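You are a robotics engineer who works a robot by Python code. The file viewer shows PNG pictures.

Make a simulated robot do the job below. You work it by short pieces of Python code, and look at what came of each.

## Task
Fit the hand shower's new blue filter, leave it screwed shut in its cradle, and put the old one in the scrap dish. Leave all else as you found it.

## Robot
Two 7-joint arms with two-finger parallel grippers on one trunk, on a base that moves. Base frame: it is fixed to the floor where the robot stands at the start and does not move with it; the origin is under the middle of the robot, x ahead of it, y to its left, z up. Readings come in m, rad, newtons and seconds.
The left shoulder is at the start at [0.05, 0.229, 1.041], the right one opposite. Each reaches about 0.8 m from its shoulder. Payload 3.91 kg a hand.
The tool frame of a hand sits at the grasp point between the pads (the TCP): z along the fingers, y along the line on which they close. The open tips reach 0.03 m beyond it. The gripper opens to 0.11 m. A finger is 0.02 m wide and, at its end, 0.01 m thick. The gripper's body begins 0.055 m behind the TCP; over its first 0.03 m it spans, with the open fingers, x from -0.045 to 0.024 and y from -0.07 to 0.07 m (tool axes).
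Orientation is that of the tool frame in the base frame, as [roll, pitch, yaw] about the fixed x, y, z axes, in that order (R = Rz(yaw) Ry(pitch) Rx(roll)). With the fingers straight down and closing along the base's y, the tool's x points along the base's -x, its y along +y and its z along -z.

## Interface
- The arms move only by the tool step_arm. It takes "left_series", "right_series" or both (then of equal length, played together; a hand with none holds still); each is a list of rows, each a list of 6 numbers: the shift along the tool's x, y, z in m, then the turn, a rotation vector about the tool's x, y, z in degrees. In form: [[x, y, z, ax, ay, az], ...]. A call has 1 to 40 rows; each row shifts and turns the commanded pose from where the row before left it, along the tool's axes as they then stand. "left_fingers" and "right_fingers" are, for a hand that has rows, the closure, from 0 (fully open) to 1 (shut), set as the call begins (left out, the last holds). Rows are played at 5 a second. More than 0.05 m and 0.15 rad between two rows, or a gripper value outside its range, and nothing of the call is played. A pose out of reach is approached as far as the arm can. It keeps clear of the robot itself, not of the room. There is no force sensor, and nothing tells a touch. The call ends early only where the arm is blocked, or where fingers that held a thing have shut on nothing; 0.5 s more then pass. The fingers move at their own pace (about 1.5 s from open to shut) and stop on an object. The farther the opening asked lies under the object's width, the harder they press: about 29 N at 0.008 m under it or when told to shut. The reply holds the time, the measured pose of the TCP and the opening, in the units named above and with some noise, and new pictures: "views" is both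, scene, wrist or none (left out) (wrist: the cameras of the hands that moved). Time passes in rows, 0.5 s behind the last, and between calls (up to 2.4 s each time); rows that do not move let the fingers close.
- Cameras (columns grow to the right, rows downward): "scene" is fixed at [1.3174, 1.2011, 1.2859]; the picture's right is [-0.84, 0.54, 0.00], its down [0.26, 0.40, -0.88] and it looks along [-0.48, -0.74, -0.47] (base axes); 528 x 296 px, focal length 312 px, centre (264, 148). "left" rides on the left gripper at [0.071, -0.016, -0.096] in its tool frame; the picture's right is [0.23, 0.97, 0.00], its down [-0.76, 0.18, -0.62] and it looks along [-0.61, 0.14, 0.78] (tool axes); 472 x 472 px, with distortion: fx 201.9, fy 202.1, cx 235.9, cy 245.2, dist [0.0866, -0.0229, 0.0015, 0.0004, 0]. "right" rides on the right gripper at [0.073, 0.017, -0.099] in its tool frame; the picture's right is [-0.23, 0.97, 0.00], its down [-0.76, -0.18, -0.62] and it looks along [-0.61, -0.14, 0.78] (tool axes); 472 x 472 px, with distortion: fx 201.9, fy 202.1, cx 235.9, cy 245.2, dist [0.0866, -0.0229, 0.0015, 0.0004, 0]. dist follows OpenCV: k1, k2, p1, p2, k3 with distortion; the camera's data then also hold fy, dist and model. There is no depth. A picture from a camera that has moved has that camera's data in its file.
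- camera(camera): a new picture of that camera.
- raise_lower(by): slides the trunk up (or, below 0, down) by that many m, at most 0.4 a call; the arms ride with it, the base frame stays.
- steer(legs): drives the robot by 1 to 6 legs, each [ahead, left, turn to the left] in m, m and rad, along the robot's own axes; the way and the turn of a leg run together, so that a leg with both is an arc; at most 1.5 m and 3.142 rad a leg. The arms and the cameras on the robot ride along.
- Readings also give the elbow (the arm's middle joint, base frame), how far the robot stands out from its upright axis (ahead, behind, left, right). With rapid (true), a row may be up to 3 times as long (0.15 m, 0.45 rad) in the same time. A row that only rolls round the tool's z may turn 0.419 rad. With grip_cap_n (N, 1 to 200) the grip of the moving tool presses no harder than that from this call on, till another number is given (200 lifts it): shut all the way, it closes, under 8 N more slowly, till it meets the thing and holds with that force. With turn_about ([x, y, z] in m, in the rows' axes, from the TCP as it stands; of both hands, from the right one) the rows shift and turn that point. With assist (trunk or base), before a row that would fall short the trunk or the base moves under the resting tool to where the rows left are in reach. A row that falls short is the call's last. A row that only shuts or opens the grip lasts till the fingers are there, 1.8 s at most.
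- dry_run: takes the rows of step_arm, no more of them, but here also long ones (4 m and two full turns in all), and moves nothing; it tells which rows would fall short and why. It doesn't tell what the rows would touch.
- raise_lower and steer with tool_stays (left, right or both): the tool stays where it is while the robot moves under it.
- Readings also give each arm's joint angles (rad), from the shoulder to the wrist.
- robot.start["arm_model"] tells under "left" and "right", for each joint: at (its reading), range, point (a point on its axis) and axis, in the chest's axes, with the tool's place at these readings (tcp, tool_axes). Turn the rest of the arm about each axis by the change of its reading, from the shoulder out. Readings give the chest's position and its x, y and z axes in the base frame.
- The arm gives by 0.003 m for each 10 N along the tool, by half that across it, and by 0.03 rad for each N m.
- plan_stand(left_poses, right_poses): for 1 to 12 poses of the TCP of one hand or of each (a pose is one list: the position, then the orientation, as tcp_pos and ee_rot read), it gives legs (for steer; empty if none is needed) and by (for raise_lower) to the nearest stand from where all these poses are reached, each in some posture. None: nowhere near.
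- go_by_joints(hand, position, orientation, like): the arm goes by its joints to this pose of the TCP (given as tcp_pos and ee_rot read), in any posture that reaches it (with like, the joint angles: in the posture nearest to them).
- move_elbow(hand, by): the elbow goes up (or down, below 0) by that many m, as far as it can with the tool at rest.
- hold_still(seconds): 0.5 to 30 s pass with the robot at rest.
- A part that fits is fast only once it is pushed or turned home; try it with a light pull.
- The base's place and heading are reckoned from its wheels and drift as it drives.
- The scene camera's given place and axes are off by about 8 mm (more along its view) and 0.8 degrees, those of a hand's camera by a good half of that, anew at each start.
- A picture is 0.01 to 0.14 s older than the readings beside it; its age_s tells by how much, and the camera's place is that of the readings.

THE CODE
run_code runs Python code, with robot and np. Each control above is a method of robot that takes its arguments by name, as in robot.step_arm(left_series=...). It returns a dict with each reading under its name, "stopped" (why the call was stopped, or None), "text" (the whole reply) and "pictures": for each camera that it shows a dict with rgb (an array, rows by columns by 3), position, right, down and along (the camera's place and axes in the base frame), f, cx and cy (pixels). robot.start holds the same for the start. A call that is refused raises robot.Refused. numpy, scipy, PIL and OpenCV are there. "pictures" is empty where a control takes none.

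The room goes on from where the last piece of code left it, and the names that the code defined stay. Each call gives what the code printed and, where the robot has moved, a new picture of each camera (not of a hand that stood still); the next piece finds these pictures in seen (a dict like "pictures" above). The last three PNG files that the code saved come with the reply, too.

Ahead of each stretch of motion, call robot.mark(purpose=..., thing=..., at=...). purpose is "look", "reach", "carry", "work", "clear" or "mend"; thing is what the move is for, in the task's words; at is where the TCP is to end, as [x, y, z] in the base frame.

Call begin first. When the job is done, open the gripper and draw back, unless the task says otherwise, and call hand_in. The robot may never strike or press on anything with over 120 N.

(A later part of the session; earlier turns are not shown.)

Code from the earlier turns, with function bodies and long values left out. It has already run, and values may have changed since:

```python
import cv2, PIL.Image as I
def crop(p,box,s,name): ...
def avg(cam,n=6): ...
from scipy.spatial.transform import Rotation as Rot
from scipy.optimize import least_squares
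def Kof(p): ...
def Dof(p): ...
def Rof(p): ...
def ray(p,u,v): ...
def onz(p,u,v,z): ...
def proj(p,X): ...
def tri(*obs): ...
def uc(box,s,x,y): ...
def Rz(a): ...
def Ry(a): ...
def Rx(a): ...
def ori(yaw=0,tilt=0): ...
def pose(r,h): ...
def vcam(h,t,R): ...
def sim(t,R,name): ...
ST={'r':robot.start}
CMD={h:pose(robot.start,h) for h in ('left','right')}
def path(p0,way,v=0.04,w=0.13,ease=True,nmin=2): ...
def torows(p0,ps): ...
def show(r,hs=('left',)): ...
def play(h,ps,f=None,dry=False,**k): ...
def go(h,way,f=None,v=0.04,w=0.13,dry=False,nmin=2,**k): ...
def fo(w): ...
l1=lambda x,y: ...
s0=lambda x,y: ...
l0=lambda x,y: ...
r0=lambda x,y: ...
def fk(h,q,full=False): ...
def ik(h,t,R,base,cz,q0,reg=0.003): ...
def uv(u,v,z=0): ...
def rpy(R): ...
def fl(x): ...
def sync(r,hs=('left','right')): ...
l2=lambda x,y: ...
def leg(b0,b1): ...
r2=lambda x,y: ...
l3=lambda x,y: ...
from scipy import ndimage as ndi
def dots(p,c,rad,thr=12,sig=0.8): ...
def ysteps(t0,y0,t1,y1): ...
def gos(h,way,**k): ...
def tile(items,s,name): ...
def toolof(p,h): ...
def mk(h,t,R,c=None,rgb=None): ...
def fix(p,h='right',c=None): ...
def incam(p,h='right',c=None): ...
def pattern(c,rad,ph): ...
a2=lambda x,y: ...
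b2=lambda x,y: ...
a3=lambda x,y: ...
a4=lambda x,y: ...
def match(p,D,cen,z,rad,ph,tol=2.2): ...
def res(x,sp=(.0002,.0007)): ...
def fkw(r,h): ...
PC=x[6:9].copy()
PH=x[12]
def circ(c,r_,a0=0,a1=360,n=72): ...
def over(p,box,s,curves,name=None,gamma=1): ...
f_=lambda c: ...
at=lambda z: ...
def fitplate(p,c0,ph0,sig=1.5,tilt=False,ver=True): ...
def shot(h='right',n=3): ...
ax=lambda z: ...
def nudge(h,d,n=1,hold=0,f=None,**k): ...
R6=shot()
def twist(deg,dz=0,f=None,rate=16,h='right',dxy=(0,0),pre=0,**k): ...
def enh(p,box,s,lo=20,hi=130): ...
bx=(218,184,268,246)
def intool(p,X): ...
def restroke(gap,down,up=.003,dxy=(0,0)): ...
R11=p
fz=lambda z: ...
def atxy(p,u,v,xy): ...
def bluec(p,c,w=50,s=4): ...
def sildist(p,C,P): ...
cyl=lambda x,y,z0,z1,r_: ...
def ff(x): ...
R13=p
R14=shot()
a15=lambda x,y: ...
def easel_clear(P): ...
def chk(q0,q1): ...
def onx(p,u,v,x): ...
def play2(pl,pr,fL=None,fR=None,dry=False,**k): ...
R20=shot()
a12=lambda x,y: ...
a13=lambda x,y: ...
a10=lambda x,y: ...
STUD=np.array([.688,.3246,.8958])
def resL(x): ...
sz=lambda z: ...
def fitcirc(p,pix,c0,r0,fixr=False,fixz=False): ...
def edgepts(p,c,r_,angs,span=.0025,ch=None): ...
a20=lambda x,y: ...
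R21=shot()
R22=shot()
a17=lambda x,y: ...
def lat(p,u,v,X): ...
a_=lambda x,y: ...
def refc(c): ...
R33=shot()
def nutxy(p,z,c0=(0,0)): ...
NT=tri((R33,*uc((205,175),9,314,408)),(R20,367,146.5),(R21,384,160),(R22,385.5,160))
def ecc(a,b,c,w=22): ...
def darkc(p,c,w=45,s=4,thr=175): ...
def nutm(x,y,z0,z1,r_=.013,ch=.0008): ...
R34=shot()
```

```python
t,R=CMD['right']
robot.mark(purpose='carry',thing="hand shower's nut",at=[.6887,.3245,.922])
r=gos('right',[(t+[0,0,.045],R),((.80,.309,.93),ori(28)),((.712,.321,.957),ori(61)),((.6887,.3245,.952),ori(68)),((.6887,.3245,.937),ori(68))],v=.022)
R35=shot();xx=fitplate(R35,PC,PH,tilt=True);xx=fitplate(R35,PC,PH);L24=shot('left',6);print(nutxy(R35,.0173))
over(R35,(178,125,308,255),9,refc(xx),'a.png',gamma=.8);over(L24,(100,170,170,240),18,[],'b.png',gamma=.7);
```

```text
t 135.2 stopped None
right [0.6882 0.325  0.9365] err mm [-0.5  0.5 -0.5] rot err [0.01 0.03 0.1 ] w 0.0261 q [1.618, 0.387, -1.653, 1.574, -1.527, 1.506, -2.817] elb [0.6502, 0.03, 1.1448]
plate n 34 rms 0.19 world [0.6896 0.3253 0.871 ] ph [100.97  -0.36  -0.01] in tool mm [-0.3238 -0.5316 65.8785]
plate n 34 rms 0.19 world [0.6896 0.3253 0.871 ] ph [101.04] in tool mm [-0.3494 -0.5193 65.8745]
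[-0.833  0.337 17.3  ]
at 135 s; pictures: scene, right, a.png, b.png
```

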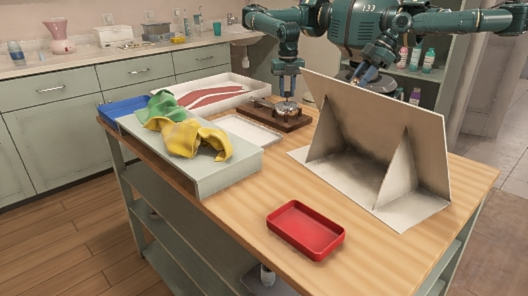

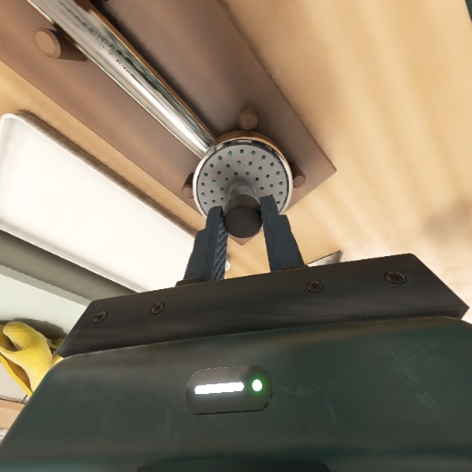

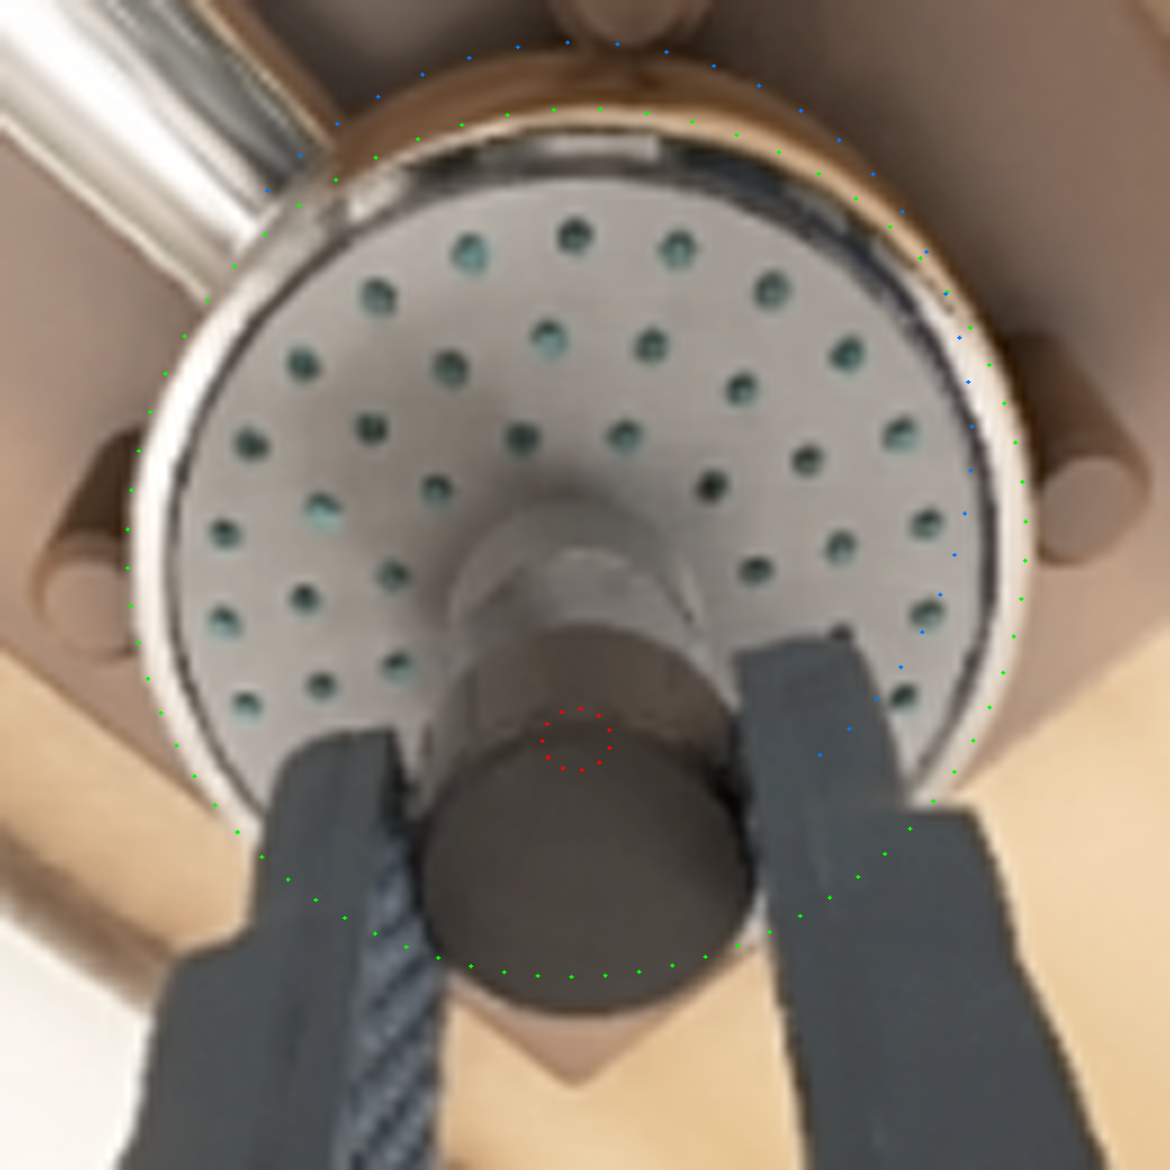

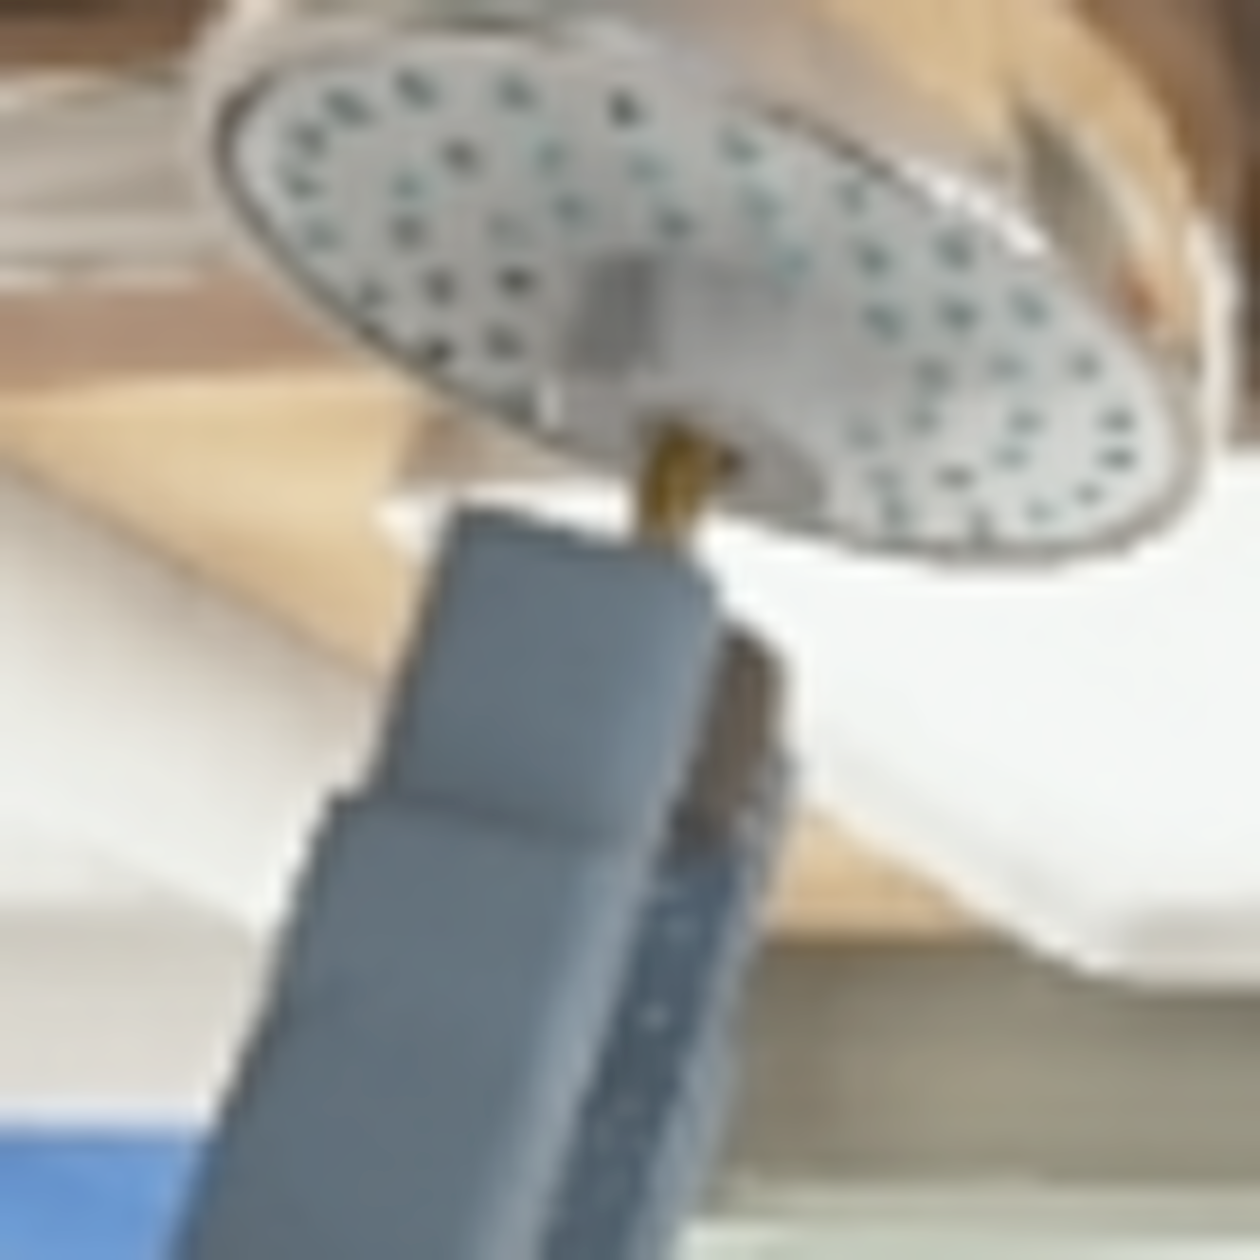

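```python
a24=lambda x,y:uc((100,170),18,x,y)
la=[lat(L24,*a24(*q_),STUD) for q_ in ((667,520),(786,680),(772,750))];print(la)
assert abs(la[1]-la[0]-13)<1.5
t,R=CMD['right']
robot.mark(purpose='work',thing="hand shower's nut (screw on)",at=fl([*t[:2],.918]))
r=gos('right',[(t+[0,0,-.0155],R)],v=.004)
R36=shot();xx=fitplate(R36,PC,PH,tilt=True);xx=fitplate(R36,PC,PH);L25=shot('left',3);print(nutxy(R36,.0173),CMD['right'][0])
I.fromarray(np.hstack([over(R36,(178,125,308,255),6,refc(xx),gamma=.8),over(L25,(100,160,178,238),10,[],gamma=.7)])).save('a.png')
```

```text
[np.float64(0.7444352004171984), np.float64(13.18191440980937), np.float64(13.638000920733528)]
t 136.5 stopped None
right [0.6895 0.3251 0.9218] err mm [0.8 0.6 0.3] rot err [-0.01 -0.03  0.1 ] w 0.0261 q [1.595, 0.386, -1.667, 1.571, -1.55, 1.484, -2.817] elb [0.6516, 0.0271, 1.1362]
plate n 32 rms 0.17 world [0.6897 0.3239 0.8707] ph [100.98  -0.21  -0.28] in tool mm [-0.3604 -0.3196 51.2404]
plate n 32 rms 0.17 world [0.6897 0.3239 0.8707] ph [101.07] in tool mm [-0.3663 -0.3151 51.2425]
[-0.5892 -0.0881 17.3   ] [0.6887 0.3245 0.9215]
at 137 s; pictures: scene, right, a.png
```

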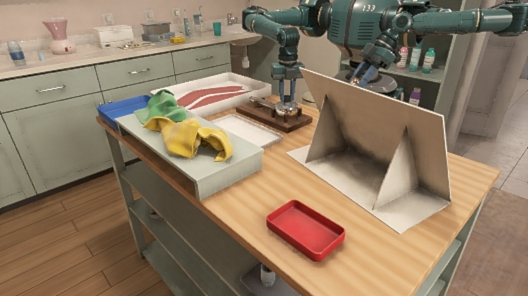

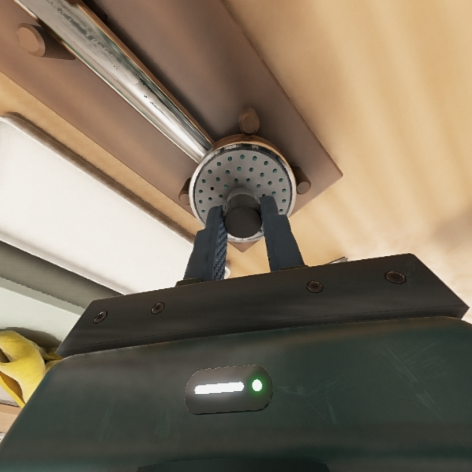

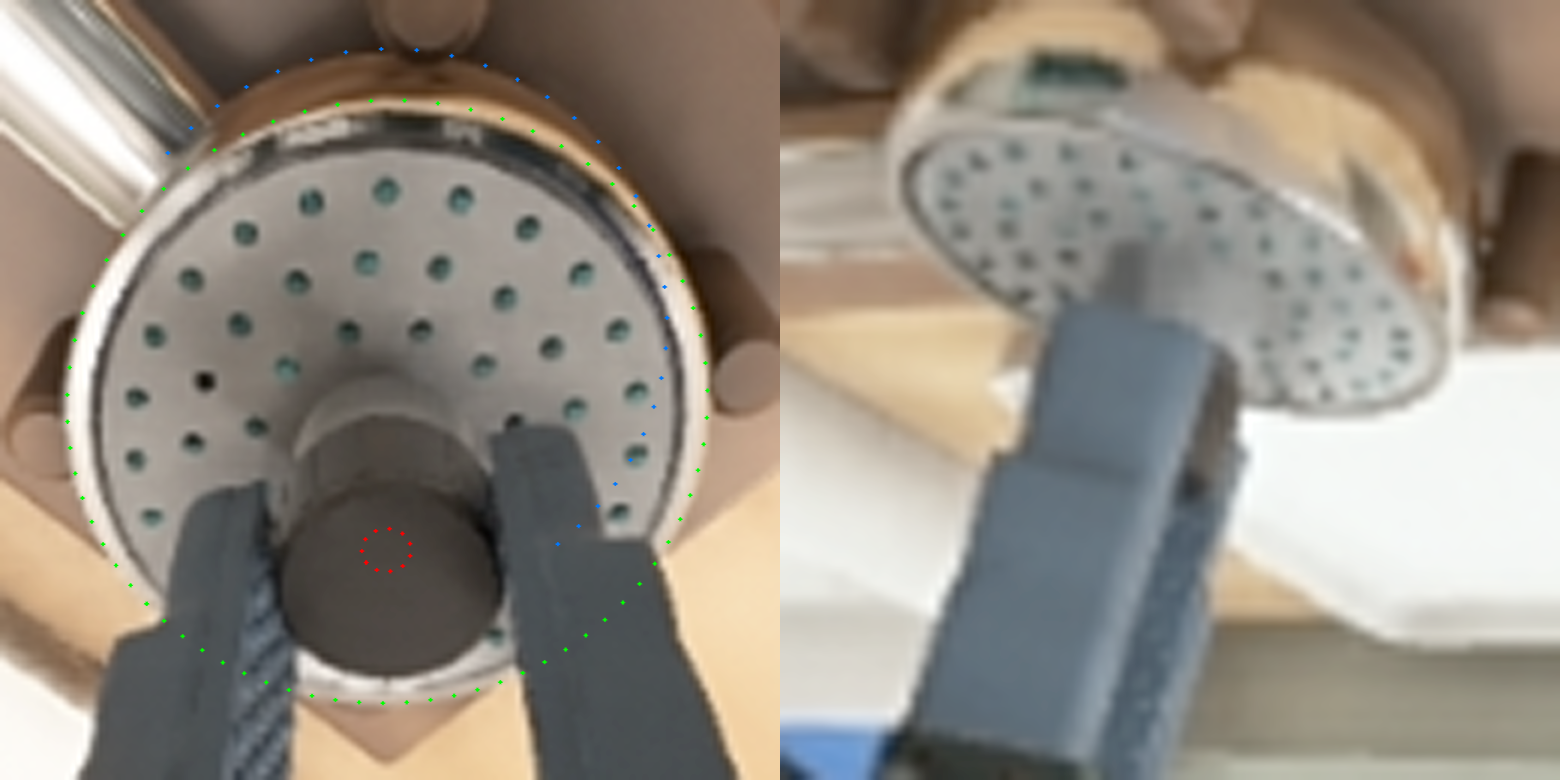

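```python
def twist2(deg,dz,press=.0006,rate=22,**k):
    h='right';t,R=CMD[h];n=int(np.ceil(abs(deg)/rate))+2;sp=np.ones(n)
    if n>=4: sp[0]=sp[-1]=.33;sp[1]=sp[-2]=.7
    s=np.cumsum(sp)/sp.sum();ps=[(t+np.array([0,0,dz*a-press]),R@Rz(-deg*a)) for a in s]
    d=play(h,ps,dry=True)
    if 'would fall short' in d: raise RuntimeError(d)
    return play(h,ps,**k)
r=twist2(-324,-.001,rate=20)
R37=shot();xx=fitplate(R37,PC,PH,tilt=True);xx=fitplate(R37,PC,PH);L26=shot('left',3);print(nutxy(R37,.0173),CMD['right'][0])
I.fromarray(np.hstack([over(R37,(178,125,308,255),6,refc(xx),gamma=.8),over(L26,(100,160,178,238),10,[],gamma=.7)])).save('a.png')
```

```text
t 140.7 stopped None
right [0.6884 0.3263 0.9218] err mm [-0.3  1.8  1.9] rot err [ 0.15 -0.12  0.2 ] w 0.0261 q [1.651, 0.379, -1.749, 1.573, -1.497, 1.421, 2.834] elb [0.6531, 0.0294, 1.1534]
plate n 30 rms 0.18 world [0.6897 0.3236 0.8703] ph [100.22  -0.24  -0.52] in tool mm [-0.1471 -0.5388 50.3503]
plate n 30 rms 0.19 world [0.6896 0.3236 0.8703] ph [100.34] in tool mm [-0.1686 -0.5299 50.3337]
[-0.7269 -0.0623 17.3   ] [0.6887 0.3245 0.9199]
at 141 s; pictures: scene, right, a.png
```

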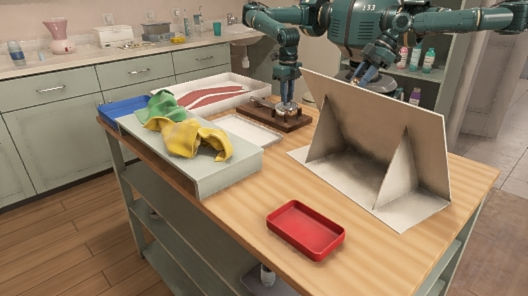

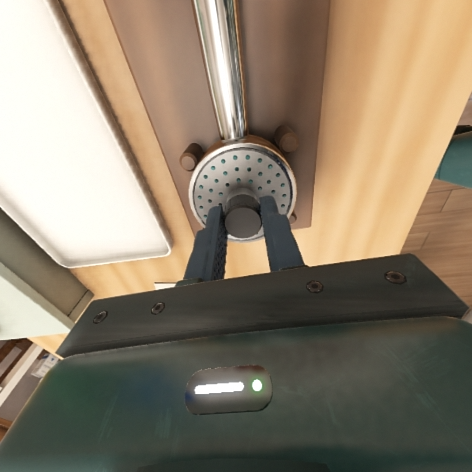

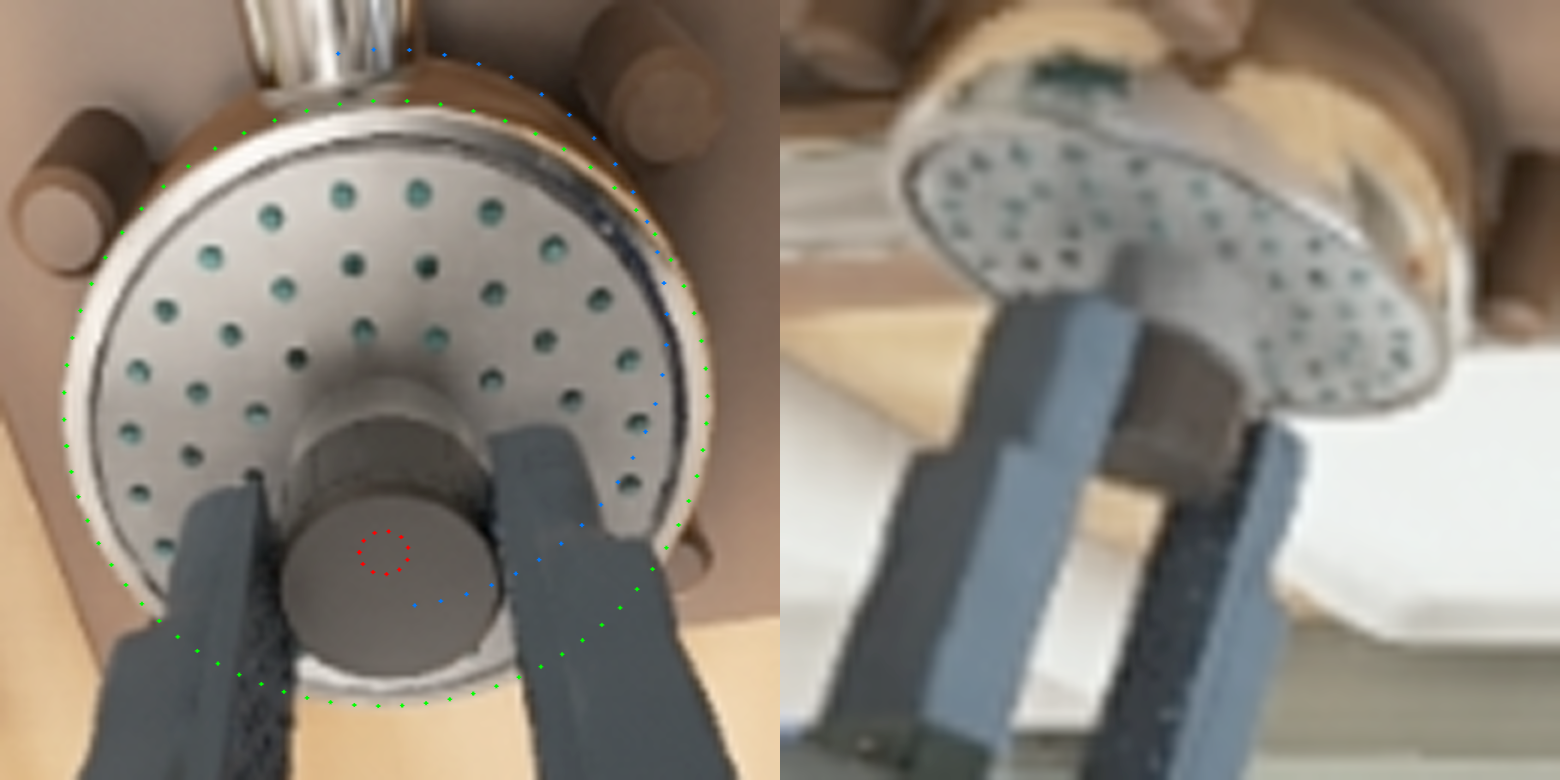

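```python
def regrip(gap,back=324,dz=0.0):
    twist(back,dz,f=fo(.040),rate=23,pre=2)
    p=shot();d=intool(p,fitplate(p,PC,PH))-[-.0004,-.0002,gap]
    assert np.abs(d).max()<.0035
    nudge('right',d,1,2,f=1)
    p=shot();return p,intool(p,fitplate(p,PC,PH))
def after(d0):
    p=shot();d1=intool(p,fitplate(p,PC,PH));print('sank',(d0-d1)[2]*1000,CMD['right'][0],'nut',nutxy(p,.016));return p,d1
pa,d0=regrip(.0490)
twist2(-324,-.0009,press=.0004,rate=23);pb,d1=after(d0)
assert .0006<(d0-d1)[2]<.0012
pa,d0=regrip(.0481)
twist2(-324,-.0009,press=.0004,rate=23);pb,d1=after(d0)
L27=shot('left',3)
I.fromarray(np.hstack([over(pb,(178,125,308,255),6,[],gamma=.8),over(L27,(100,160,178,238),10,[],gamma=.7)])).save('a.png')
I.fromarray(np.hstack([enh(p,bx,10) for p in (R6,pa,pb)])).save('b.png')
```

```text
t 145.1 stopped None
right [0.6892 0.3246 0.9189] err mm [ 0.5  0.1 -1. ] rot err [-0.02  0.11  0.45] w 0.0402 q [1.58, 0.387, -1.663, 1.569, -1.56, 1.484, -2.824] elb [0.6522, 0.0273, 1.1361]
plate n 34 rms 0.24 world [0.691  0.3247 0.8718] ph [100.36] in tool mm [-1.6341 -0.61   48.019 ]
t 145.7 stopped None
right [0.6899 0.3253 0.9187] err mm [ 0.3575 -0.1907 -2.181 ] rot err [-0.02  0.11  0.56] w 0.0259 q [1.581, 0.384, -1.662, 1.566, -1.559, 1.485, -2.826] elb [0.6507, 0.0292, 1.1367]
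plate n 30 rms 0.17 world [0.6898 0.3259 0.8705] ph [100.29] in tool mm [-0.7546 -0.3749 48.698 ]
t 149.5 stopped None
right [0.6895 0.3258 0.9176] err mm [-0.0425  0.3093 -1.981 ] rot err [0.2  0.14 0.03] w 0.0259 q [1.656, 0.375, -1.759, 1.566, -1.485, 1.412, 2.833] elb [0.65, 0.0317, 1.152]
plate n 30 rms 0.17 world [0.6903 0.325  0.8701] ph [100.36] in tool mm [-0.4553 -0.5429 47.8732]
sank 0.8247844411135574 [0.6895 0.3255 0.9196] nut [-1.4544 -0.1922 16.    ]
t 153.9 stopped None
right [0.6897 0.3252 0.9184] err mm [ 0.1575 -0.2907 -1.181 ] rot err [-0.01 -0.03  0.33] w 0.04 q [1.606, 0.382, -1.684, 1.564, -1.538, 1.471, -2.824] elb [0.6529, 0.0289, 1.1389]
plate n 34 rms 0.21 world [0.691  0.3251 0.8709] ph [100.42] in tool mm [-0.5131  0.424  47.9051]
t 155.1 stopped None
right [0.6892 0.3255 0.9183] err mm [ 0.1937 -0.3294 -1.4759] rot err [-0.13 -0.17  0.33] w 0.0254 q [1.606, 0.38, -1.686, 1.567, -1.541, 1.47, -2.819] elb [0.6533, 0.0286, 1.1392]
plate n 30 rms 0.17 world [0.6905 0.3254 0.8697] ph [100.63] in tool mm [-0.5572 -0.2822 48.0814]
t 158.9 stopped None
right [0.6884 0.3262 0.9178] err mm [-0.6063  0.3706 -0.6759] rot err [ 0.18  0.01 -0.09] w 0.0254 q [1.646, 0.374, -1.752, 1.567, -1.501, 1.415, 2.84] elb [0.6502, 0.0306, 1.1538]
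plate n 30 rms 0.16 world [0.6888 0.3257 0.8706] ph [100.53] in tool mm [-0.2867 -0.4403 47.1481]
sank 0.9333346135400808 [0.689  0.3258 0.9185] nut [-1.2825  0.0601 16.    ]
at 159 s; pictures: scene, right, a.png, b.png
```

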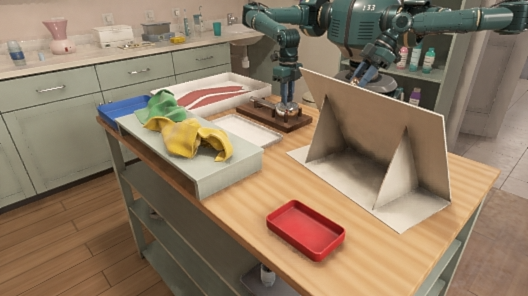

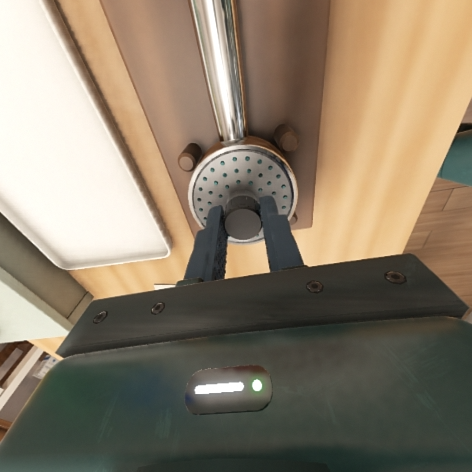

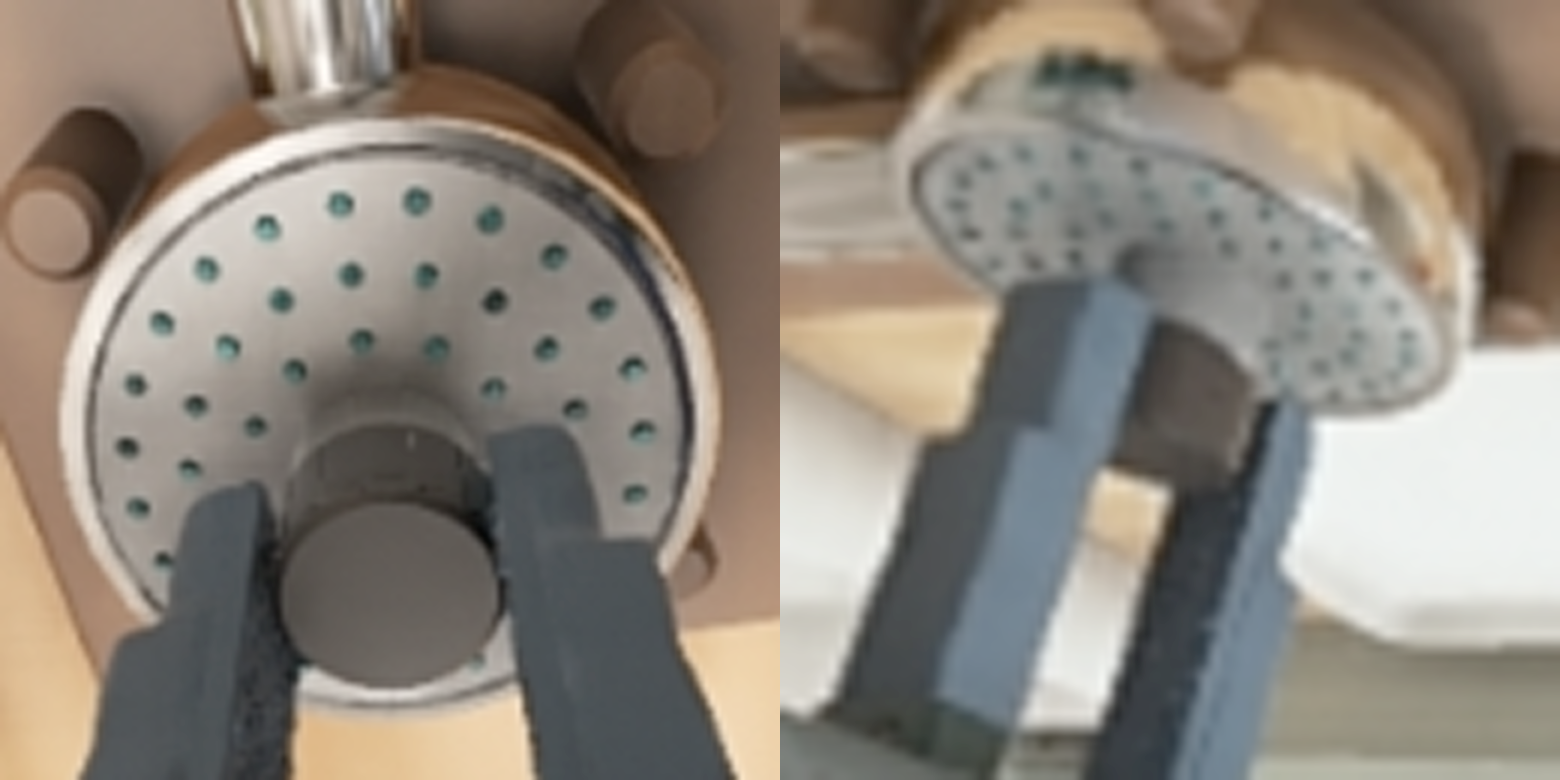

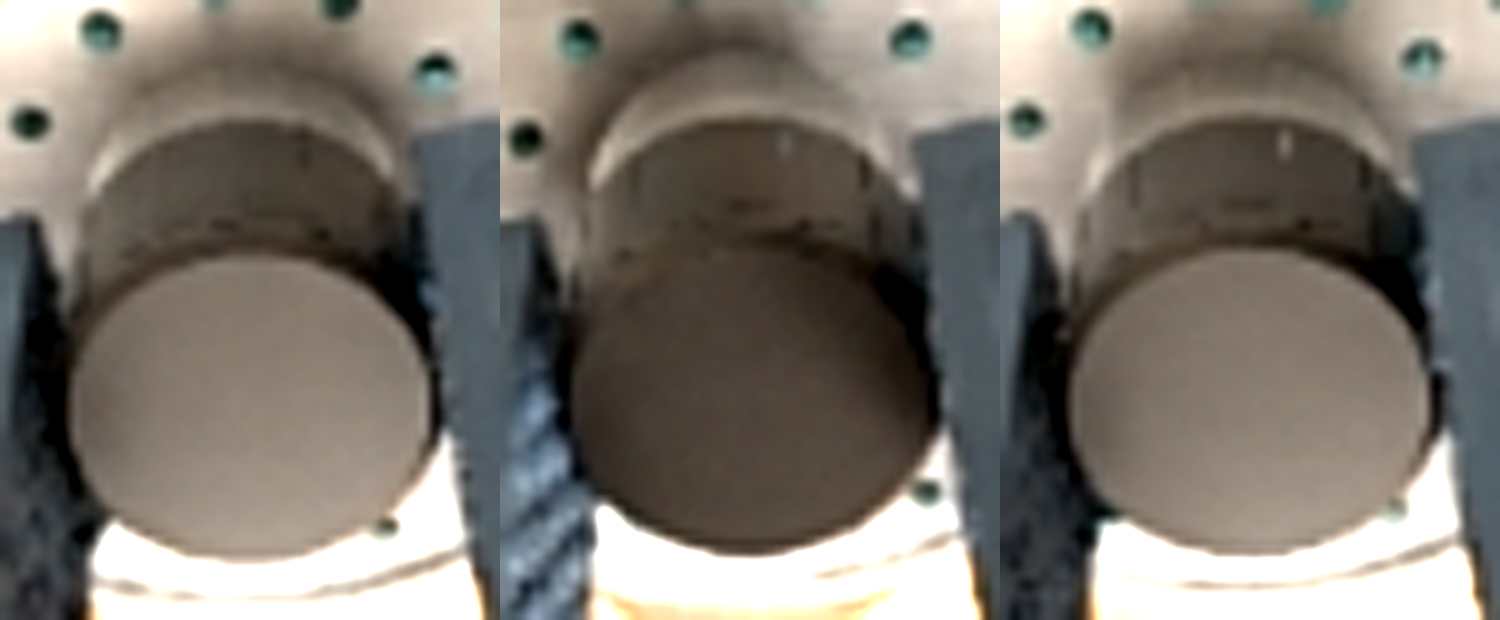

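```python
pa,d0=regrip(.0472)
twist2(-230,-.0006,press=.0004,rate=23);pb,d1=after(d0)
pc_=pb
if (d0-d1)[2]>.0004:
    twist2(-94,-.0003,press=0,rate=16);pc_,d2=after(d0)
L28=shot('left',3)
I.fromarray(np.hstack([over(L27,(100,160,178,238),10,[],gamma=.7),over(L28,(100,160,178,238),10,[],gamma=.7)])).save('a.png')
I.fromarray(np.hstack([enh(p,bx,10) for p in (pa,pb,pc_)])).save('b.png')
```

```text
t 163.3 stopped None
right [0.688  0.3257 0.9167] err mm [-1.0063 -0.1294 -1.7759] rot err [0.03 0.08 0.1 ] w 0.0408 q [1.583, 0.384, -1.667, 1.566, -1.555, 1.478, -2.82] elb [0.6511, 0.0303, 1.1342]
plate n 33 rms 0.21 world [0.6893 0.3262 0.8704] ph [100.76] in tool mm [-0.8255 -0.5247 45.3556]
t 163.9 stopped None
right [0.6895 0.3262 0.917 ] err mm [ 0.0333  0.0978 -3.3203] rot err [0.03 0.08 0.1 ] w 0.0258 q [1.585, 0.38, -1.665, 1.562, -1.553, 1.48, -2.822] elb [0.6538, 0.0309, 1.1324]
plate n 31 rms 0.17 world [0.6891 0.3252 0.8707] ph [100.8] in tool mm [-0.0536 -0.4359 46.5785]
t 166.7 stopped None
right [0.6877 0.3249 0.917 ] err mm [-1.7667 -1.2022 -2.3203] rot err [-0.06  0.28 -0.01] w 0.0258 q [1.618, 0.379, -1.723, 1.566, -1.52, 1.44, 1.196] elb [0.6504, 0.0288, 1.1474]
plate n 30 rms 0.11 world [0.688  0.3278 0.8713] ph [100.59] in tool mm [ 0.7406 -0.3031 45.9666]
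sank 0.6119055196075682 [0.6895 0.3261 0.9193] nut [-0.8632 -0.3056 16.    ]
t 168.6 stopped None
right [0.6898 0.3271 0.9166] err mm [ 0.3333  0.9978 -2.4203] rot err [-0.18  0.46  0.08] w 0.0255 q [1.648, 0.368, -1.752, 1.553, -1.487, 1.422, 2.826] elb [0.6498, 0.0292, 1.1504]
plate n 29 rms 0.12 world [0.6908 0.327  0.8723] ph [100.11] in tool mm [ 0.0615 -0.5767 45.8231]
sank 0.7553238893655347 [0.6895 0.3261 0.919 ] nut [-1.18    0.0093 16.    ]
at 169 s; pictures: scene, a.png, b.png
```

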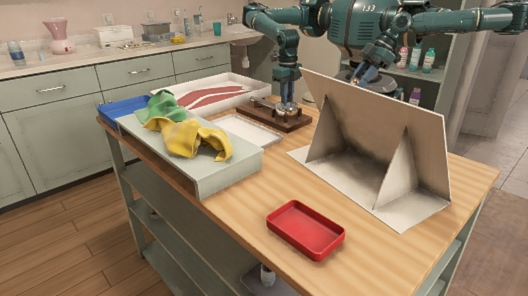

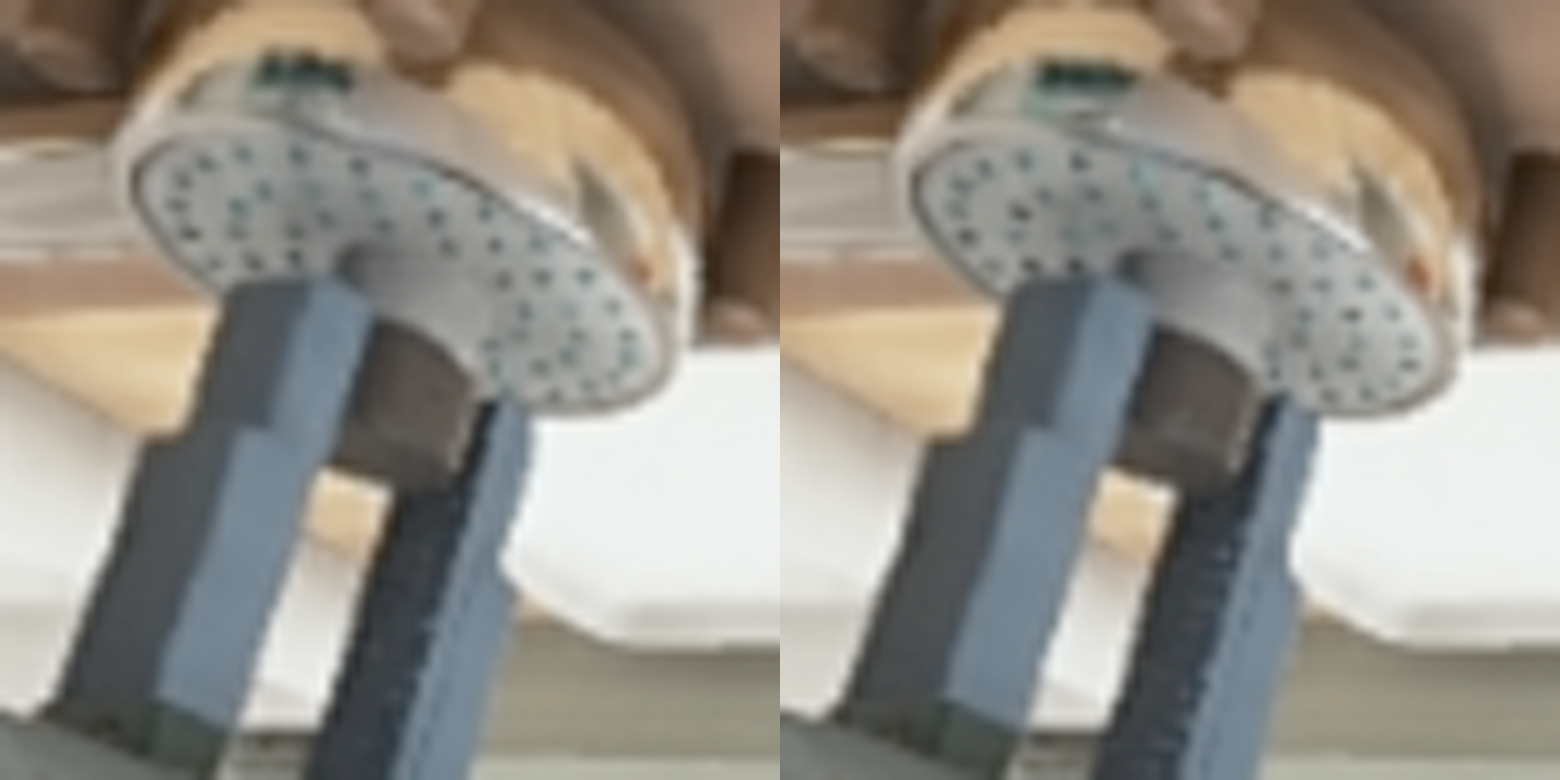

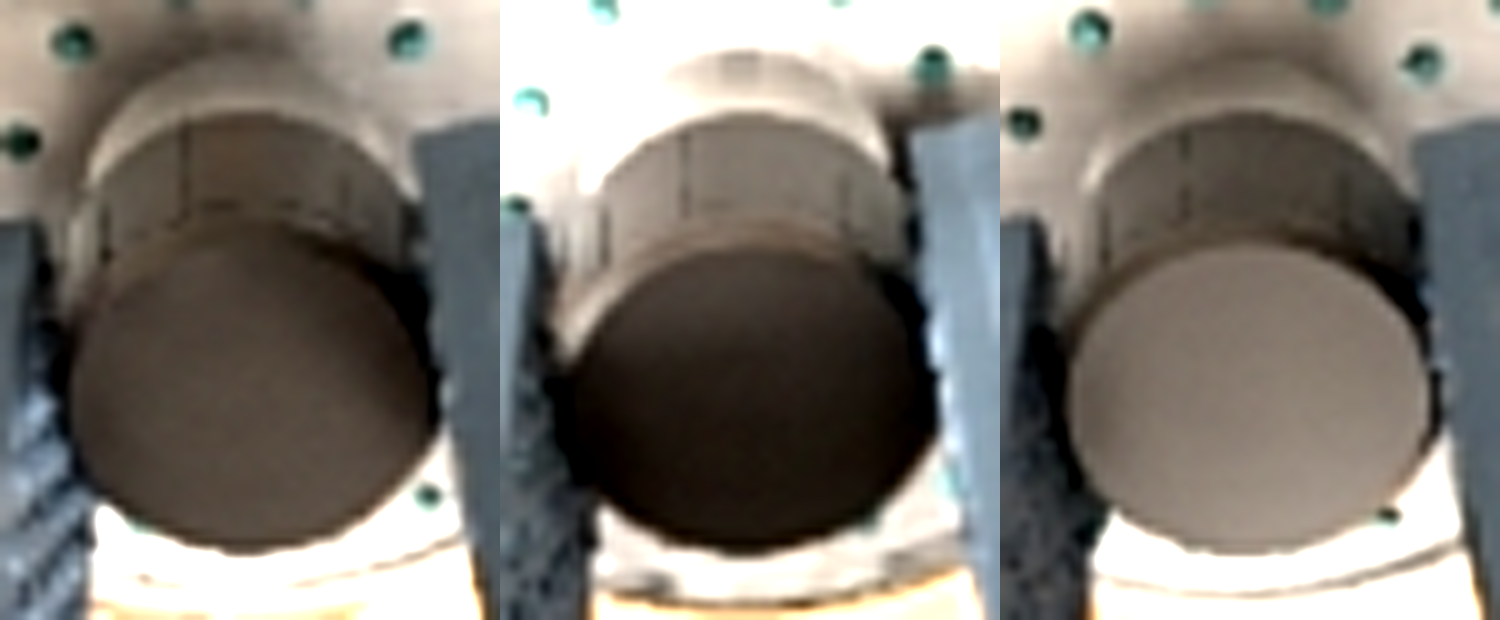

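```python
pa,d0=regrip(.0458,back=280)
La=shot('left',3)
twist(-100,-.001,rate=14,dxy=(-.0005,-.0007));pb,d1=after(d0)
Lb=shot('left',3)
I.fromarray(np.hstack([over(q_,(10,95,210,235),4,[],gamma=.8) for q_ in (La,Lb)])).save('a.png')
I.fromarray(np.hstack([enh(p,bx,10) for p in (pa,pb)])).save('b.png')
print([ecc(La,Lb,c,w)-c for c,w in (((154,110),10),((66,181),8),((25,140),10))])
```

```text
t 172.6 stopped None
right [0.6891 0.3258 0.9167] err mm [-0.3667 -0.3022 -2.3203] rot err [ 0.12 -0.2   0.33] w 0.0398 q [1.602, 0.384, -1.689, 1.571, -1.545, 1.463, -2.053] elb [0.6538, 0.0292, 1.1387]
plate n 32 rms 0.20 world [0.6908 0.3248 0.8726] ph [100.28] in tool mm [-0.7516 -0.3611 45.7471]
t 173.5 stopped None
right [0.6893 0.3259 0.9168] err mm [-0.5534 -0.198  -2.2733] rot err [ 0.12 -0.2   0.33] w 0.0258 q [1.602, 0.382, -1.689, 1.567, -1.543, 1.463, -2.054] elb [0.6538, 0.0292, 1.1387]
plate n 30 rms 0.14 world [0.691  0.325  0.8723] ph [100.17] in tool mm [-0.8051 -0.2086 46.056 ]
t 175.9 stopped None
right [0.6881 0.3257 0.9174] err mm [-1.2534  0.302  -0.6733] rot err [-0.23 -0.02 -0.01] w 0.0258 q [1.599, 0.38, -1.695, 1.562, -1.545, 1.463, -0.304] elb [0.6548, 0.0289, 1.1402]
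plate n 29 rms 0.14 world [0.6887 0.3249 0.8717] ph [100.27] in tool mm [-0.3106  0.3943 45.6762]
sank 0.37978833787451205 [0.6894 0.3254 0.9181] nut [-1.3974 -0.2425 16.    ]
[array([0.1308, 0.1097]), array([0.3285, 0.0303]), array([0.1428, 0.1116])]
at 176 s; pictures: scene, right, a.png, b.png
```

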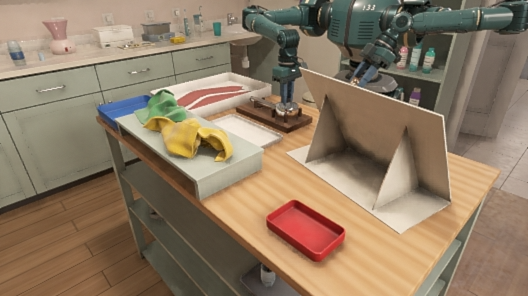

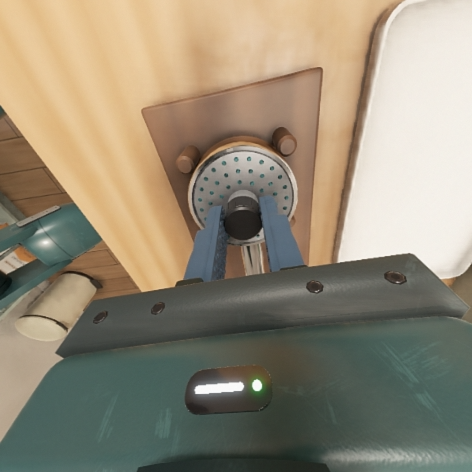

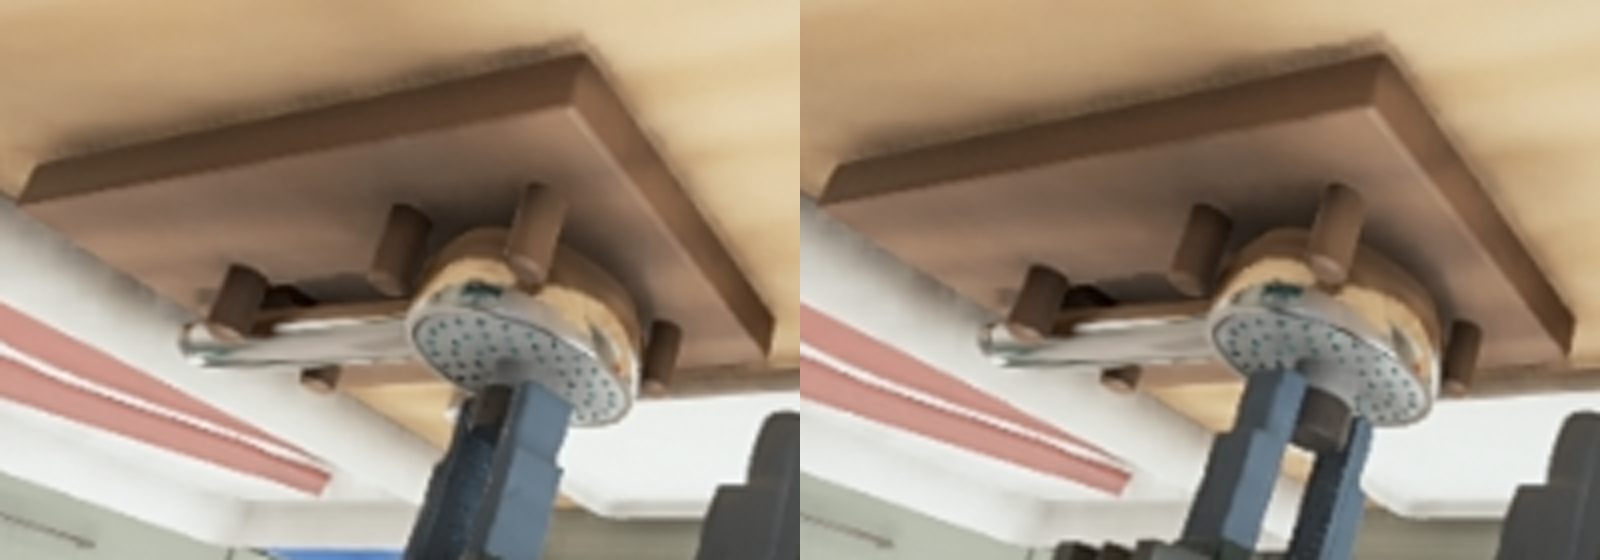

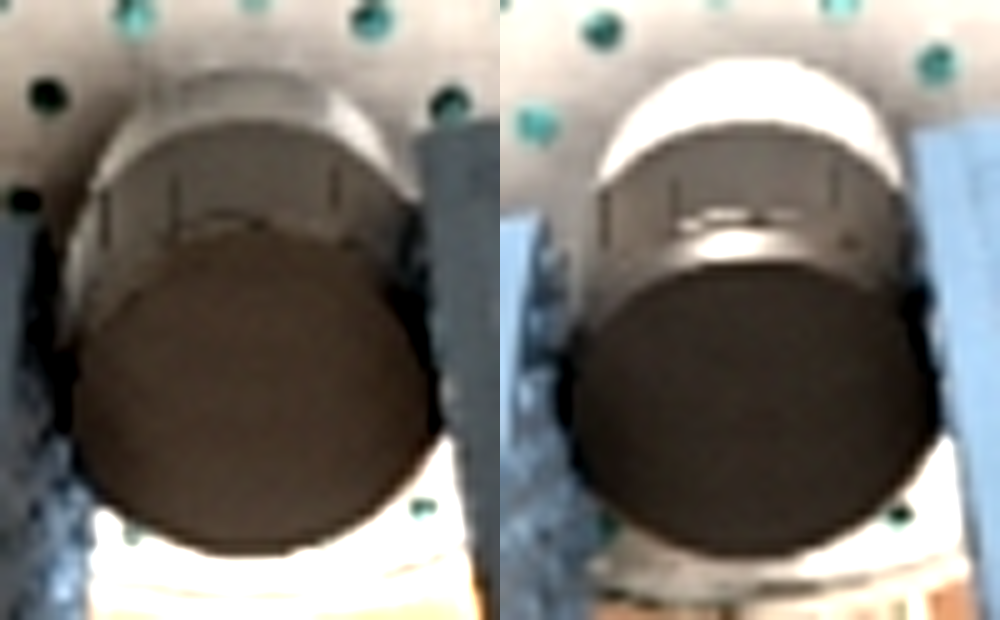

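```python
def step(deg,dz=-.0003):
    global pb,Lb
    pp,Lp=pb,Lb
    twist(deg,dz,rate=11);pb,d1=after(d0);Lb=shot('left',3)
    I.fromarray(np.hstack([over(q_,(10,95,210,235),4,[],gamma=.8) for q_ in (Lp,Lb)])).save('a.png')
    I.fromarray(np.hstack([enh(p,bx,10) for p in (pa,pp,pb)])).save('b.png')
    print([ecc(La,Lb,c,w)-c for c,w in (((154,110),10),((66,181),8),((25,140),10))])
step(-65)
```

```text
t 177.7 stopped None
right [0.6878 0.3258 0.9173] err mm [-1.5534  0.402  -0.4733] rot err [-0.1   0.44  0.93] w 0.0257 q [1.627, 0.379, -1.719, 1.562, -1.51, 1.445, 0.808] elb [0.654, 0.0281, 1.1422]
plate n 29 rms 0.12 world [0.6886 0.3264 0.872 ] ph [100.07] in tool mm [ 0.0867  0.1422 45.7527]
sank 0.3033038343962513 [0.6894 0.3254 0.9178] nut [-1.1171 -0.5378 16.    ]
[array([0.1823, 0.1274]), array([ 0.3843, -0.1116]), array([0.1677, 0.1065])]
at 178 s; pictures: scene, right, a.png, b.png
```

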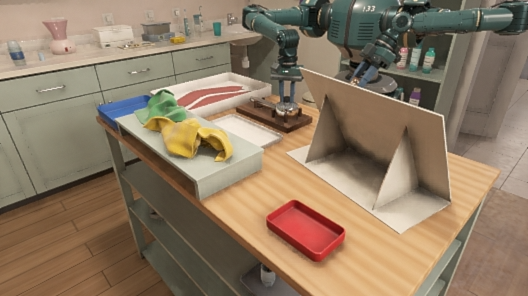

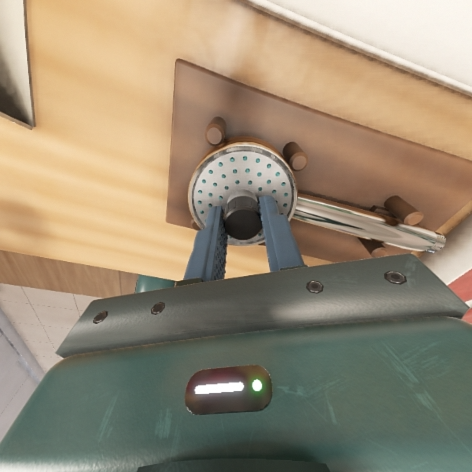

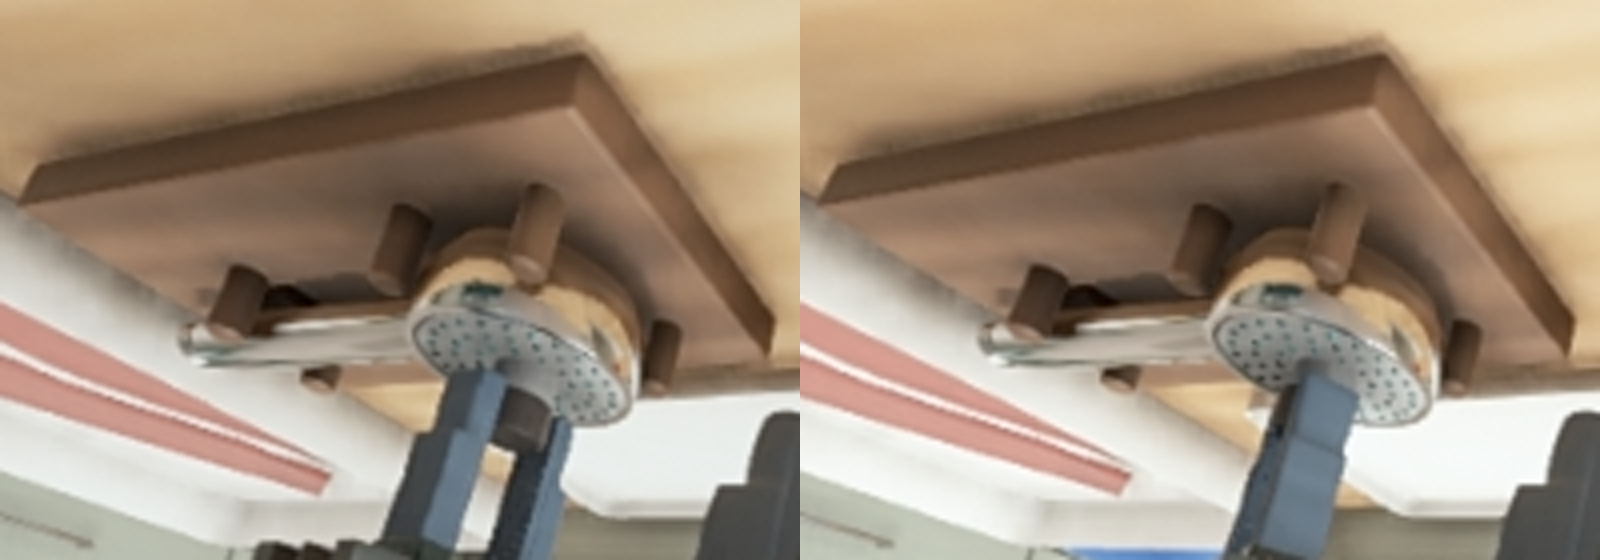

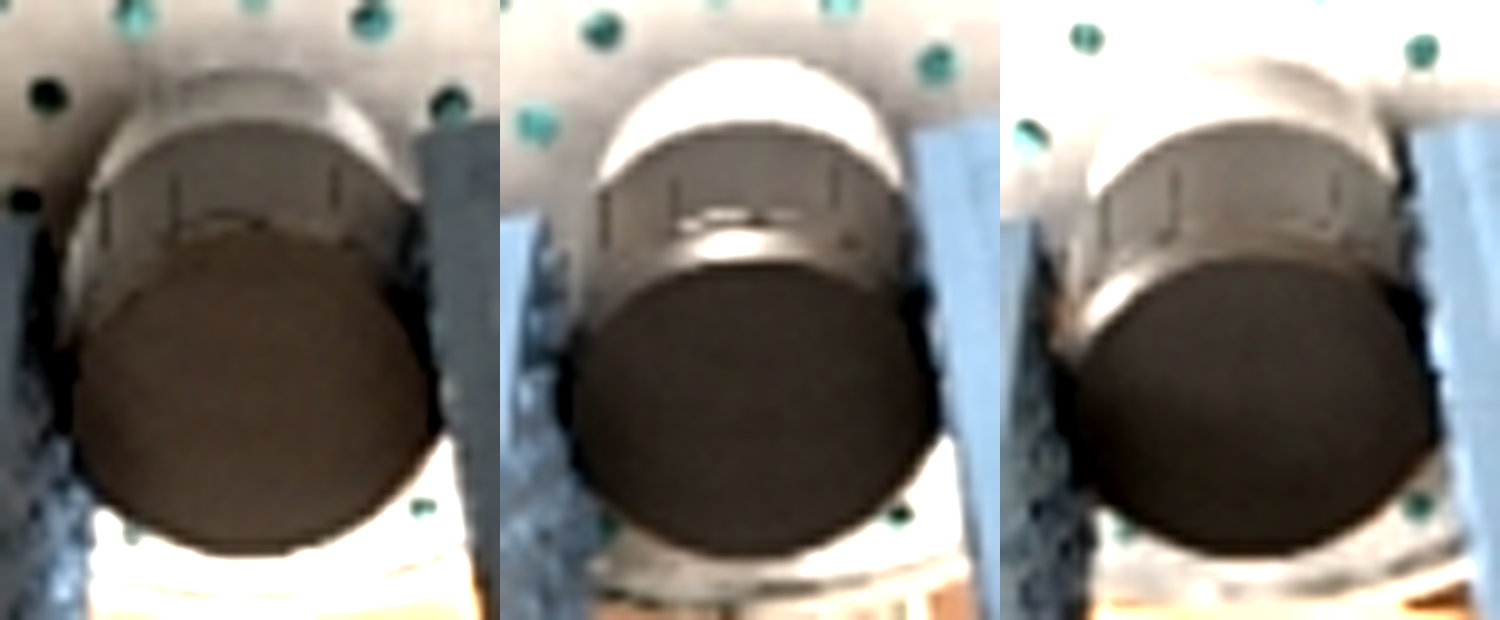

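```python
def lag():
    r=ST['r'];return Rot.from_matrix(fkw(r,'right')[1]@CMD['right'][1].T).as_rotvec(degrees=True),Rot.from_matrix(pb['tool'][1]@CMD['right'][1].T).as_rotvec(degrees=True)
print(lag())
step(-30,0);print(lag())
```

```text
(array([-0.0203,  0.3692,  0.9627]), array([-0.0777,  0.2565,  0.8341]))
t 179.0 stopped None
right [0.6882 0.3262 0.917 ] err mm [-1.1534  0.802  -0.7733] rot err [-0.05  0.11  0.57] w 0.0258 q [1.628, 0.379, -1.723, 1.564, -1.515, 1.442, 1.342] elb [0.6511, 0.0285, 1.1472]
plate n 29 rms 0.13 world [0.6893 0.3265 0.8721] ph [100.08] in tool mm [-0.8597 -0.1665 45.502 ]
sank 0.5540114385766959 [0.6894 0.3254 0.9178] nut [-2.3808 -0.5493 16.    ]
[array([-0.1606, -0.0763]), array([ 0.0144, -0.1097]), array([-0.1117,  0.0878])]
(array([-0.092 ,  0.0691,  0.5039]), array([-0.1015, -0.1073,  0.5466]))
at 179 s; pictures: scene, right, a.png, b.png
```

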